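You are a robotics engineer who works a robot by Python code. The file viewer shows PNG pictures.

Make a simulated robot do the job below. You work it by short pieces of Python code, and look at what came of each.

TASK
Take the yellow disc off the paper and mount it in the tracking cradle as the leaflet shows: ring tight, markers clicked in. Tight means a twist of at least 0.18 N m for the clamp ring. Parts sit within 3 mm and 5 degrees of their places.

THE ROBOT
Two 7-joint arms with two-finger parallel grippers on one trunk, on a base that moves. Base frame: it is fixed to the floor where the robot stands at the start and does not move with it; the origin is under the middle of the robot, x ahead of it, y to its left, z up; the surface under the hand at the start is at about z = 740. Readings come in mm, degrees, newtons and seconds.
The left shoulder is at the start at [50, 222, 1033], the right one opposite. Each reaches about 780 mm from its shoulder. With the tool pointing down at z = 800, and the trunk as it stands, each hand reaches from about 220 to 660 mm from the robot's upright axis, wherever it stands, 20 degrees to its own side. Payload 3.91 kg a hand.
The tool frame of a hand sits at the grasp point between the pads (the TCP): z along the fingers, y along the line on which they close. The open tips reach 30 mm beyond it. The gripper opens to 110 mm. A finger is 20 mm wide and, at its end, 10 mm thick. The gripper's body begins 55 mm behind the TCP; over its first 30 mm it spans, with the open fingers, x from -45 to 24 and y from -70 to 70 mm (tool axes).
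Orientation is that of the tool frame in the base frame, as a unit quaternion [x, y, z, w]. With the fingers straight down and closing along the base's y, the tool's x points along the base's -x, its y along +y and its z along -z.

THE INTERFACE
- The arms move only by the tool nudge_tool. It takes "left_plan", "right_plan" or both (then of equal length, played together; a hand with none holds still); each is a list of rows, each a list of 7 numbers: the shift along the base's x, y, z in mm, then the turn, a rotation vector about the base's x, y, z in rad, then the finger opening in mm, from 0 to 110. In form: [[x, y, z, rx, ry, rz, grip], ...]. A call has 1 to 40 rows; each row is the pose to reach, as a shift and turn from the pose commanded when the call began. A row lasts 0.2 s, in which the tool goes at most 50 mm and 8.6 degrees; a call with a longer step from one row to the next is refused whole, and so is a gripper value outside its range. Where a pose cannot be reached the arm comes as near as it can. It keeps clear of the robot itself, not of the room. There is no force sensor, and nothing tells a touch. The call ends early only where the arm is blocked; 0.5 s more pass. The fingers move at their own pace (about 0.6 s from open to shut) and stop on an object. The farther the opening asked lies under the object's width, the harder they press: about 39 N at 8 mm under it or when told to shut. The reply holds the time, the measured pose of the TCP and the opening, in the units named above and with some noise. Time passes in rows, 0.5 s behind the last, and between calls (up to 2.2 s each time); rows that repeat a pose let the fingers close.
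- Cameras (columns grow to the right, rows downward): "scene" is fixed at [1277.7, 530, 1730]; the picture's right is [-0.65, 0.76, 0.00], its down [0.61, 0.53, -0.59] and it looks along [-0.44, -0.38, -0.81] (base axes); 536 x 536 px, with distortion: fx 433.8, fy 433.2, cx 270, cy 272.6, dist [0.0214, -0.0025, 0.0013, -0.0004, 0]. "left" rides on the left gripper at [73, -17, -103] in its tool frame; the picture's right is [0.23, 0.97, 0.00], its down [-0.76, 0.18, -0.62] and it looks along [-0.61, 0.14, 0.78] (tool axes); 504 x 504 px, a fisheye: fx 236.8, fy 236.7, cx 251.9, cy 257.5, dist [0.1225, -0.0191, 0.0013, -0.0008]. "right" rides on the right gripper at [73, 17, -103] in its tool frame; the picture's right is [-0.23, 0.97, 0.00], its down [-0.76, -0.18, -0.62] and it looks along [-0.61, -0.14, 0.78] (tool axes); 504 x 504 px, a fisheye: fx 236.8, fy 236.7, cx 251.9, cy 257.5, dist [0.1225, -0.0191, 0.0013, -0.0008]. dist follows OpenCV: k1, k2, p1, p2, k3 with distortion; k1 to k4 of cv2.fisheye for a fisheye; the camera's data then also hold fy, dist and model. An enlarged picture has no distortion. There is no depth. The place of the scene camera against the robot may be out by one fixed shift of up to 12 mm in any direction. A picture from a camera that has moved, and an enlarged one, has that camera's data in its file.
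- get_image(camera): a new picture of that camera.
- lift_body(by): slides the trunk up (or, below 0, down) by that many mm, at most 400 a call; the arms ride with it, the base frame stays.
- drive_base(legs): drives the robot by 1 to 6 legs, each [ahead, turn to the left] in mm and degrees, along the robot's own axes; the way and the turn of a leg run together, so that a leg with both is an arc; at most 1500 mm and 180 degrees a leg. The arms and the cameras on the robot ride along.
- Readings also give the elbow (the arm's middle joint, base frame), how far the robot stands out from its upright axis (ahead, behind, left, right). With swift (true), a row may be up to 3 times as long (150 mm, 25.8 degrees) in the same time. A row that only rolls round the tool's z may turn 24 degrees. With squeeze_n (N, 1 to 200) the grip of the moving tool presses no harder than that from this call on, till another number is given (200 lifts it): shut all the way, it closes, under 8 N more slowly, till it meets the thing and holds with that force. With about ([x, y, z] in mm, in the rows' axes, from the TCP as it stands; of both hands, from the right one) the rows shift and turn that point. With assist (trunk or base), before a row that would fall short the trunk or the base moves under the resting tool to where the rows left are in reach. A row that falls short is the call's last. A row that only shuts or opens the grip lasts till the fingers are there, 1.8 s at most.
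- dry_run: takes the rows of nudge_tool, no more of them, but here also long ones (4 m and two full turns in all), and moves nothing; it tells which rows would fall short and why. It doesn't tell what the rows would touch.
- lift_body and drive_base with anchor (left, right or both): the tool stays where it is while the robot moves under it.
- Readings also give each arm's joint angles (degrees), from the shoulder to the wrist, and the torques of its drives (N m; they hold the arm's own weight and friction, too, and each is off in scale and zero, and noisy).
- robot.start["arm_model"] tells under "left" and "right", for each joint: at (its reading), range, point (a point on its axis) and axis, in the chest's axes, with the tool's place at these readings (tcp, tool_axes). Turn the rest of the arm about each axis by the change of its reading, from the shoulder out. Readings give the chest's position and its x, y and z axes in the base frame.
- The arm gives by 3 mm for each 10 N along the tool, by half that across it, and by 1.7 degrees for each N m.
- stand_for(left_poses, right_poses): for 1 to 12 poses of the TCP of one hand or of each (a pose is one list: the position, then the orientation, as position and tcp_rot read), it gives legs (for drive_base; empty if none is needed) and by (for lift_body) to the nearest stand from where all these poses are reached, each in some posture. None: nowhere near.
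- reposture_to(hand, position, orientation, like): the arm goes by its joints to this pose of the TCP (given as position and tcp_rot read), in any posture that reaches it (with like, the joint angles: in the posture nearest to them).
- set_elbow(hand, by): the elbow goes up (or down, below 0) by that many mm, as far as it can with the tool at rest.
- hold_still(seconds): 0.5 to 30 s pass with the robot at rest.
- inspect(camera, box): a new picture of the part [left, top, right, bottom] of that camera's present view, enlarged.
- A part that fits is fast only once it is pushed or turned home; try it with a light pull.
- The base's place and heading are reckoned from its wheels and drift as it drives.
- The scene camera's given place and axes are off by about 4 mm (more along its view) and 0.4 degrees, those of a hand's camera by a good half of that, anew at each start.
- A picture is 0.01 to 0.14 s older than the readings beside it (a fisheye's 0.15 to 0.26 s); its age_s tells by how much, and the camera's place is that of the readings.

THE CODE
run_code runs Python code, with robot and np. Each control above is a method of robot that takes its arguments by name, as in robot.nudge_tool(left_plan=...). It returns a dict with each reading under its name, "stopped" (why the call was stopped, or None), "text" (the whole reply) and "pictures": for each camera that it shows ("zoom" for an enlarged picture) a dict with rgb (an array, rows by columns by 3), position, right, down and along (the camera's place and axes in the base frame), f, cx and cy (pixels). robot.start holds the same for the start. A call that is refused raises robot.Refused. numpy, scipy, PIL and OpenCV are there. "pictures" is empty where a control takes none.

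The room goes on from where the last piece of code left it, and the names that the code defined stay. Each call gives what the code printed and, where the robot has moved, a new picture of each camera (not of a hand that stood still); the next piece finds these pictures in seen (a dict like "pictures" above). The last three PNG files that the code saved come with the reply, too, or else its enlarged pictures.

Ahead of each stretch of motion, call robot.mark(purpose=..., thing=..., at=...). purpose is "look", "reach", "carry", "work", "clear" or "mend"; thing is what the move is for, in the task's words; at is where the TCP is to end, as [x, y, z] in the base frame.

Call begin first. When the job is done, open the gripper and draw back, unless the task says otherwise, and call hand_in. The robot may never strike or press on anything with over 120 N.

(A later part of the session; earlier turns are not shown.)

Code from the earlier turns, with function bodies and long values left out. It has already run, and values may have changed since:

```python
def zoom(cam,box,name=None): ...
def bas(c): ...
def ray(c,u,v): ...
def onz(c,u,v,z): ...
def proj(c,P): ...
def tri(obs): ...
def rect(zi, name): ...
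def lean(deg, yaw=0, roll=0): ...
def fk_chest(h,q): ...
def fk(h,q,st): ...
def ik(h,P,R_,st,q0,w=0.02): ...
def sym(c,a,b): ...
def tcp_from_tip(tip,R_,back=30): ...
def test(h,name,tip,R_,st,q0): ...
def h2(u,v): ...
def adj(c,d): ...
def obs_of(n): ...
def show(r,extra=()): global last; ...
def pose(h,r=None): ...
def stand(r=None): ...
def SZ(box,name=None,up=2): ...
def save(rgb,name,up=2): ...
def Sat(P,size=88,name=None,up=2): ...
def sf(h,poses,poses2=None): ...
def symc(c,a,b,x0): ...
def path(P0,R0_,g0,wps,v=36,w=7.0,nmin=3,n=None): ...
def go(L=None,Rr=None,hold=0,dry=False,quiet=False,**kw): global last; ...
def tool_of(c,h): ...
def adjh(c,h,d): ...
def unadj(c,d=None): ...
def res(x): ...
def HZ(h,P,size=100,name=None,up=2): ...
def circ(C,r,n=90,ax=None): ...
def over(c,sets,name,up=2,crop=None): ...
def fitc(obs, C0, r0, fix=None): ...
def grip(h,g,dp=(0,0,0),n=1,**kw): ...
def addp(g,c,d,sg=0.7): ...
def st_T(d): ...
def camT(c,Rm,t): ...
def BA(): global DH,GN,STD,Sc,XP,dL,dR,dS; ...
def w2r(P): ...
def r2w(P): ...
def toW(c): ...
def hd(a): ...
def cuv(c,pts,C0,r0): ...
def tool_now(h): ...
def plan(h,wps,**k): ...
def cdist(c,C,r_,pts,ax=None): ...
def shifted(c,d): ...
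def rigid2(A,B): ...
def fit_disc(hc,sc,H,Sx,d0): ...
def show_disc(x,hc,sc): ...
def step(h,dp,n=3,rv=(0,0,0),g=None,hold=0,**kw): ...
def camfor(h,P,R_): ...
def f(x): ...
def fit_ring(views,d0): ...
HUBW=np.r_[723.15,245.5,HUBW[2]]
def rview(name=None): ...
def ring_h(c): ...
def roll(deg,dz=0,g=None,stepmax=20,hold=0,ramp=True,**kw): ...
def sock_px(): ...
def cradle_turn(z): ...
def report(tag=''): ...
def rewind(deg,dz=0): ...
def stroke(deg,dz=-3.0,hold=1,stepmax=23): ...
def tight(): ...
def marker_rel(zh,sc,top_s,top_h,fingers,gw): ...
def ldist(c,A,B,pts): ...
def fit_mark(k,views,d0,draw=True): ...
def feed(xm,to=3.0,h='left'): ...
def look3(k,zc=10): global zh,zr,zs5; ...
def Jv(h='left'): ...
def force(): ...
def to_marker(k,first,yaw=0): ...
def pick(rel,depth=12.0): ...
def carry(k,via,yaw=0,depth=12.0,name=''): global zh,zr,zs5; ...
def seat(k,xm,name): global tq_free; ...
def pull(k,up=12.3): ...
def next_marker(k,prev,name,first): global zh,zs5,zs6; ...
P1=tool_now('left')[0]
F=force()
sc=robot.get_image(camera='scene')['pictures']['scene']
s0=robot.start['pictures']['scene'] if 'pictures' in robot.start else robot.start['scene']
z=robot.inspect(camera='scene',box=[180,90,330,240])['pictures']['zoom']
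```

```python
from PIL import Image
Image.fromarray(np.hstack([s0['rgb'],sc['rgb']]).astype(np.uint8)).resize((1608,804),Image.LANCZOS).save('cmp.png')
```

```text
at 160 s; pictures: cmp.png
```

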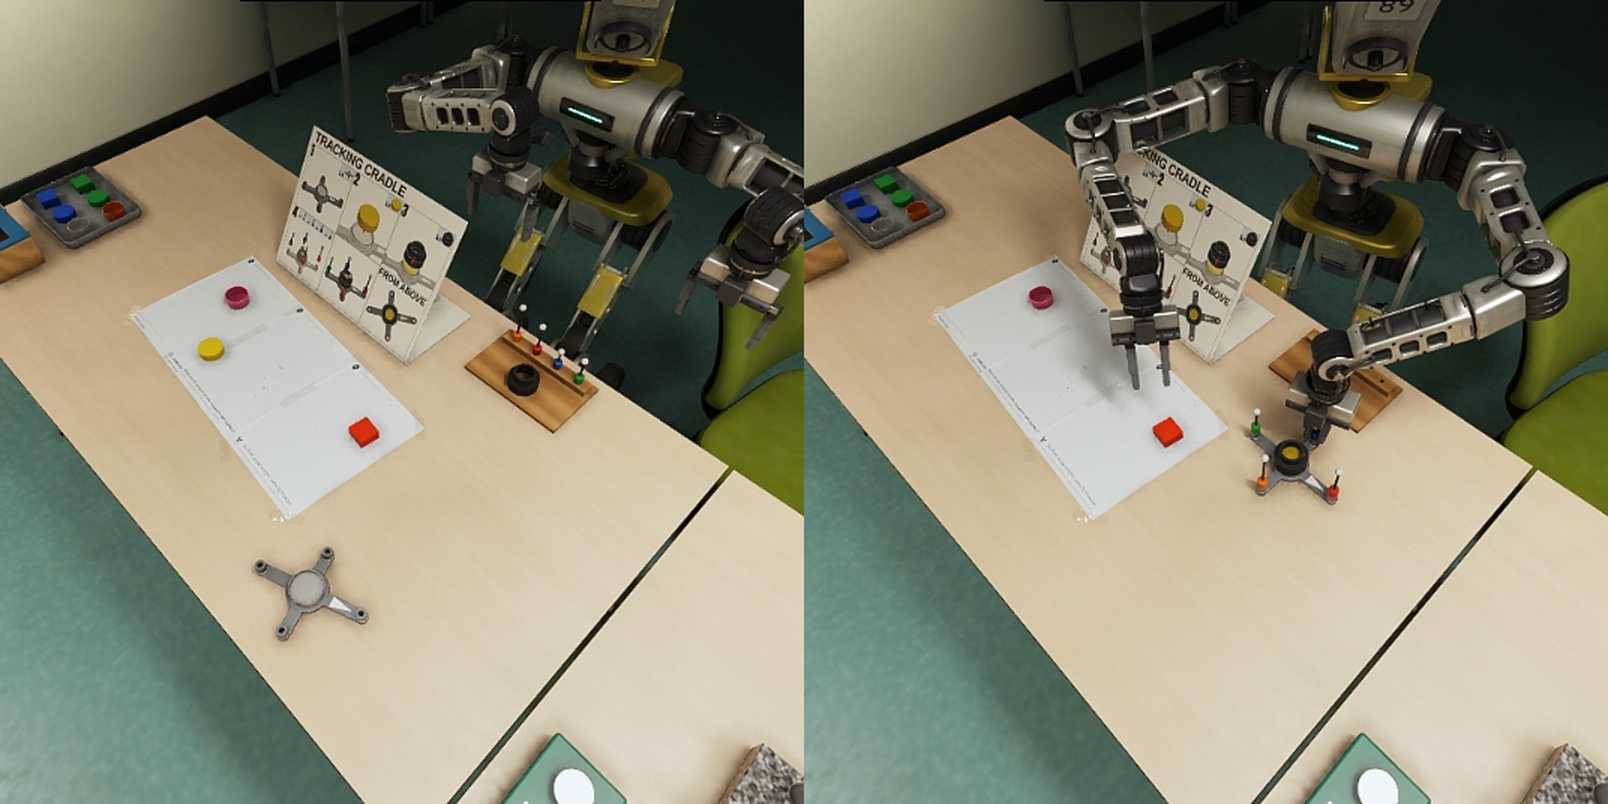

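```python
P1,R1=tool_now('left')
end=P1+[-125,-5,115]
robot.mark(purpose='clear',thing='blue marker',at=end.tolist())
head=[[0,0,-2.5,0,0,0,0.],[0,0,-4.5,0,0,0,0.],[0,0,-4.5,0,0,0,32.]]
Pc=P1+[0,0,-2.0]
rows=path(Pc,R1,32,[(P1+[-12,-3,20],R1,36),(P1+[-55,-10,62],R1,60),(end,R1,80)],v=36)
d=go([[float(a) for a in np.array(r_)+[0,0,-4.5,0,0,0,0]] for r_ in rows],dry=True)
if 'every row' in d['text']:
    go([[float(a) for a in r_] for r_ in head],quiet=True)
    go([[float(a) for a in r_] for r_ in rows],hold=2)
    zs6=Sat(HUBW+[0,0,20],96,'s.png'); zr=HZ('right',HUBW+[0,0,30],150,'c.png'); zh=HZ('left',HUBW+[0,0,10],150,'a.png')
```

```text
DRY every row is in reach
t 163.5 stopped None
  left [538.2, 245.6, 915.0] q [-0.119, 0.993, 0.001, 0.004] grip 80.4 
     j [109.1, 52.7, -108.8, 126.1, 96.9, -80.5, 74.2] tq [8.71, -1.8, 4.86, -1.03, 0.04, 0.04, -0.03] elbow [379.9, 481.5, 1149.9]
  right [800.1, -8.5, 880.8] q [-0.394, 0.882, 0.106, 0.235] grip 39.8 
     j [85.9, 37.7, -93.1, 90.6, -102.6, 55.7, -161.1] tq [11.81, 0.27, 5.12, -0.19, -0.25, -0.35, 0.07] elbow [590.2, -328.5, 1073.3]
  base [228.9, 0.2, 10.6] chest [229.2, -1.6, 1093.6]
at 164 s; pictures: scene, left, s.png, c.png, a.png
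```

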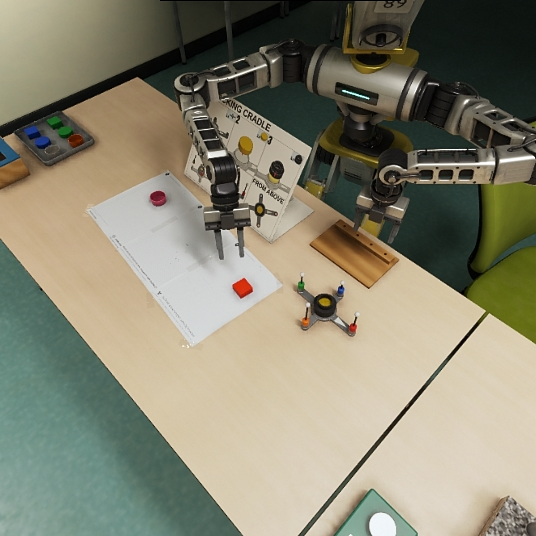

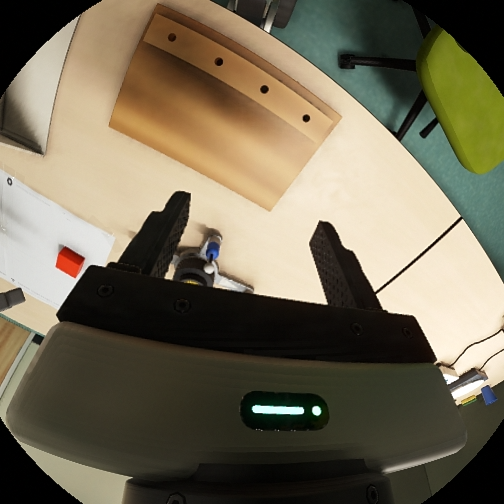

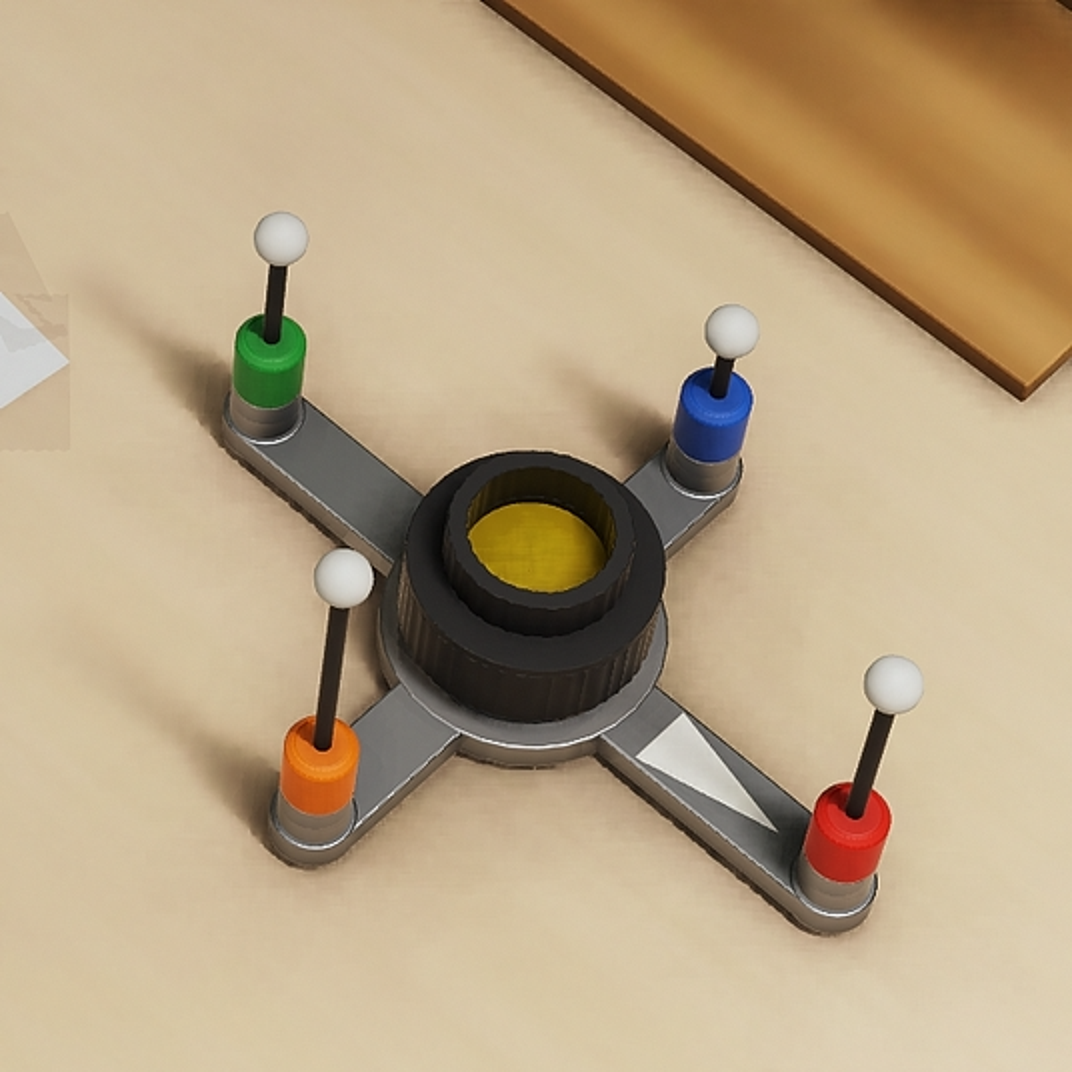

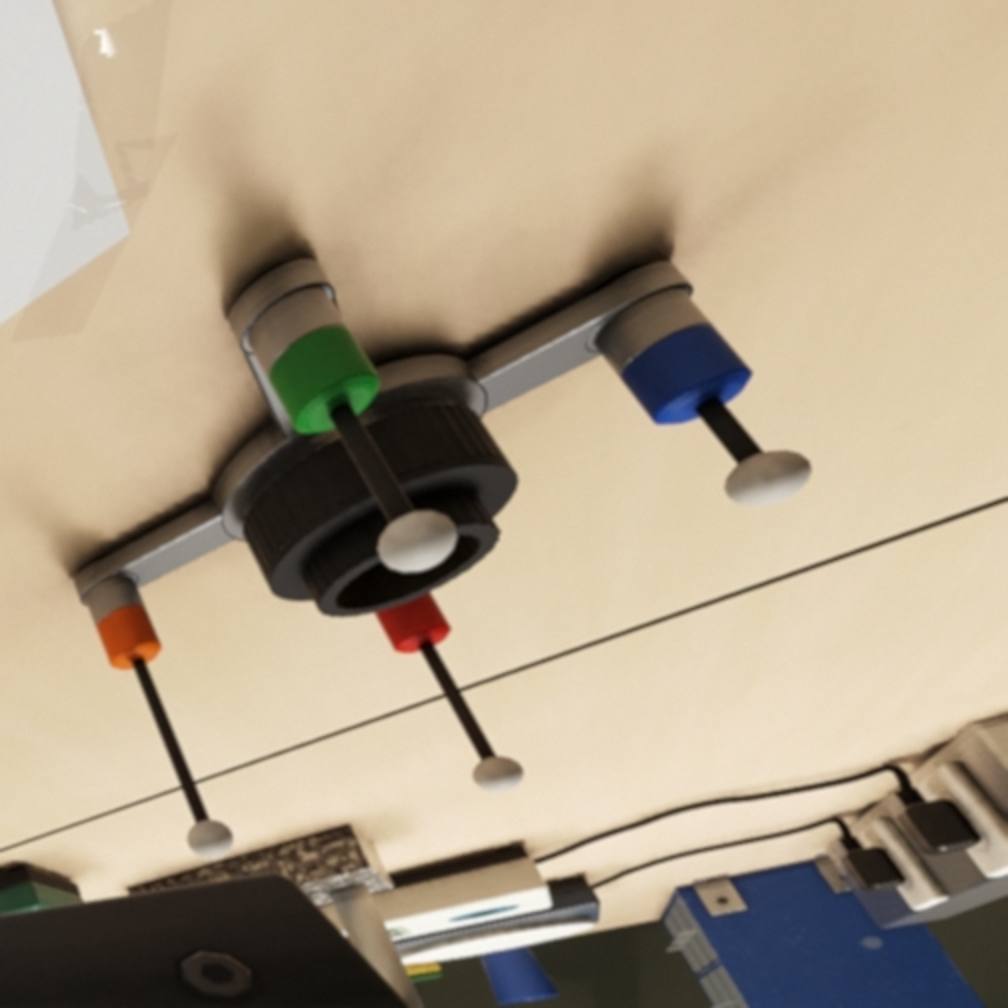

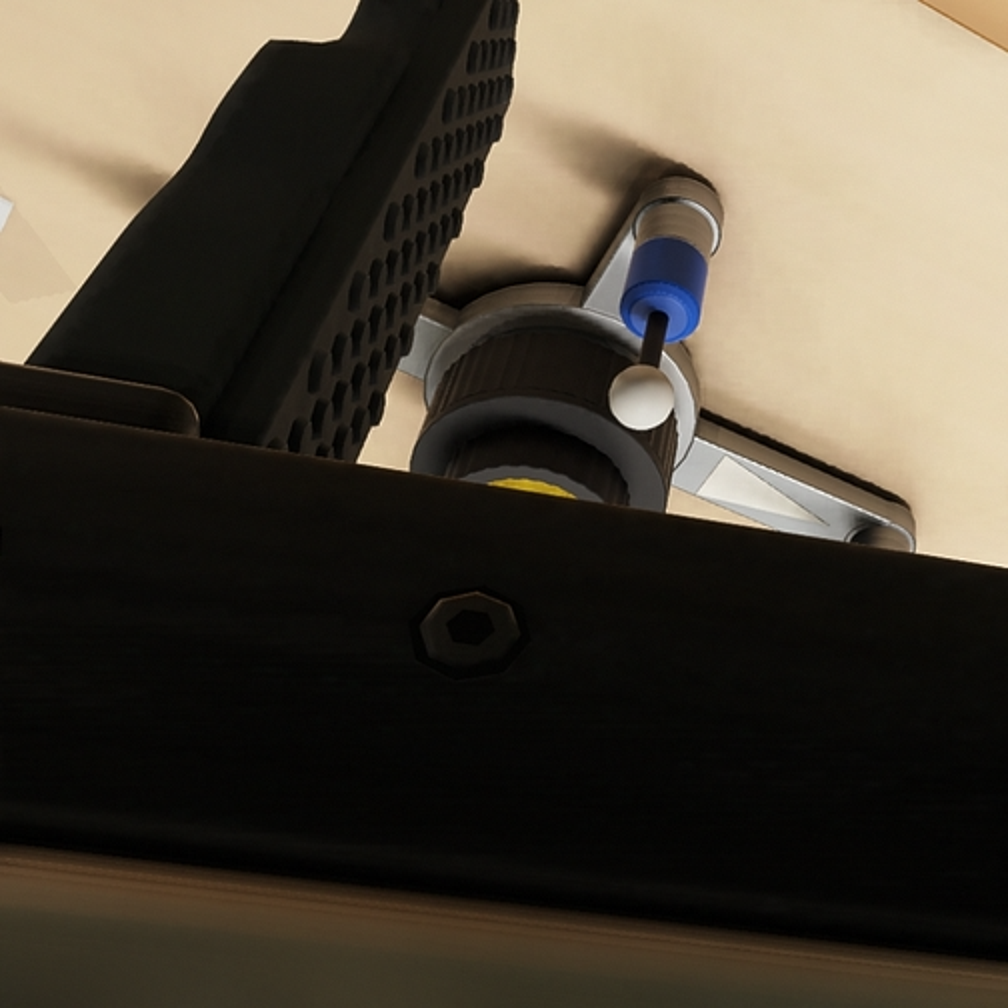

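```python
p0=onz(s0,308/1.5,590/1.5,760.0); p1=onz(seen['scene'],324.5,309,760.0)
print(p0,p1,HUBW,np.linalg.norm((p0-np.array(HUBW))[:2]))
```

```text
[1103.06  183.29  760.  ] [743.67 255.67 760.  ] [723.15 245.5  765.4 ] 384.97245780048513
at 164 s; pictures: none, as the robot has not moved
```

Request:
hand_in()

```text
Handed in.
```

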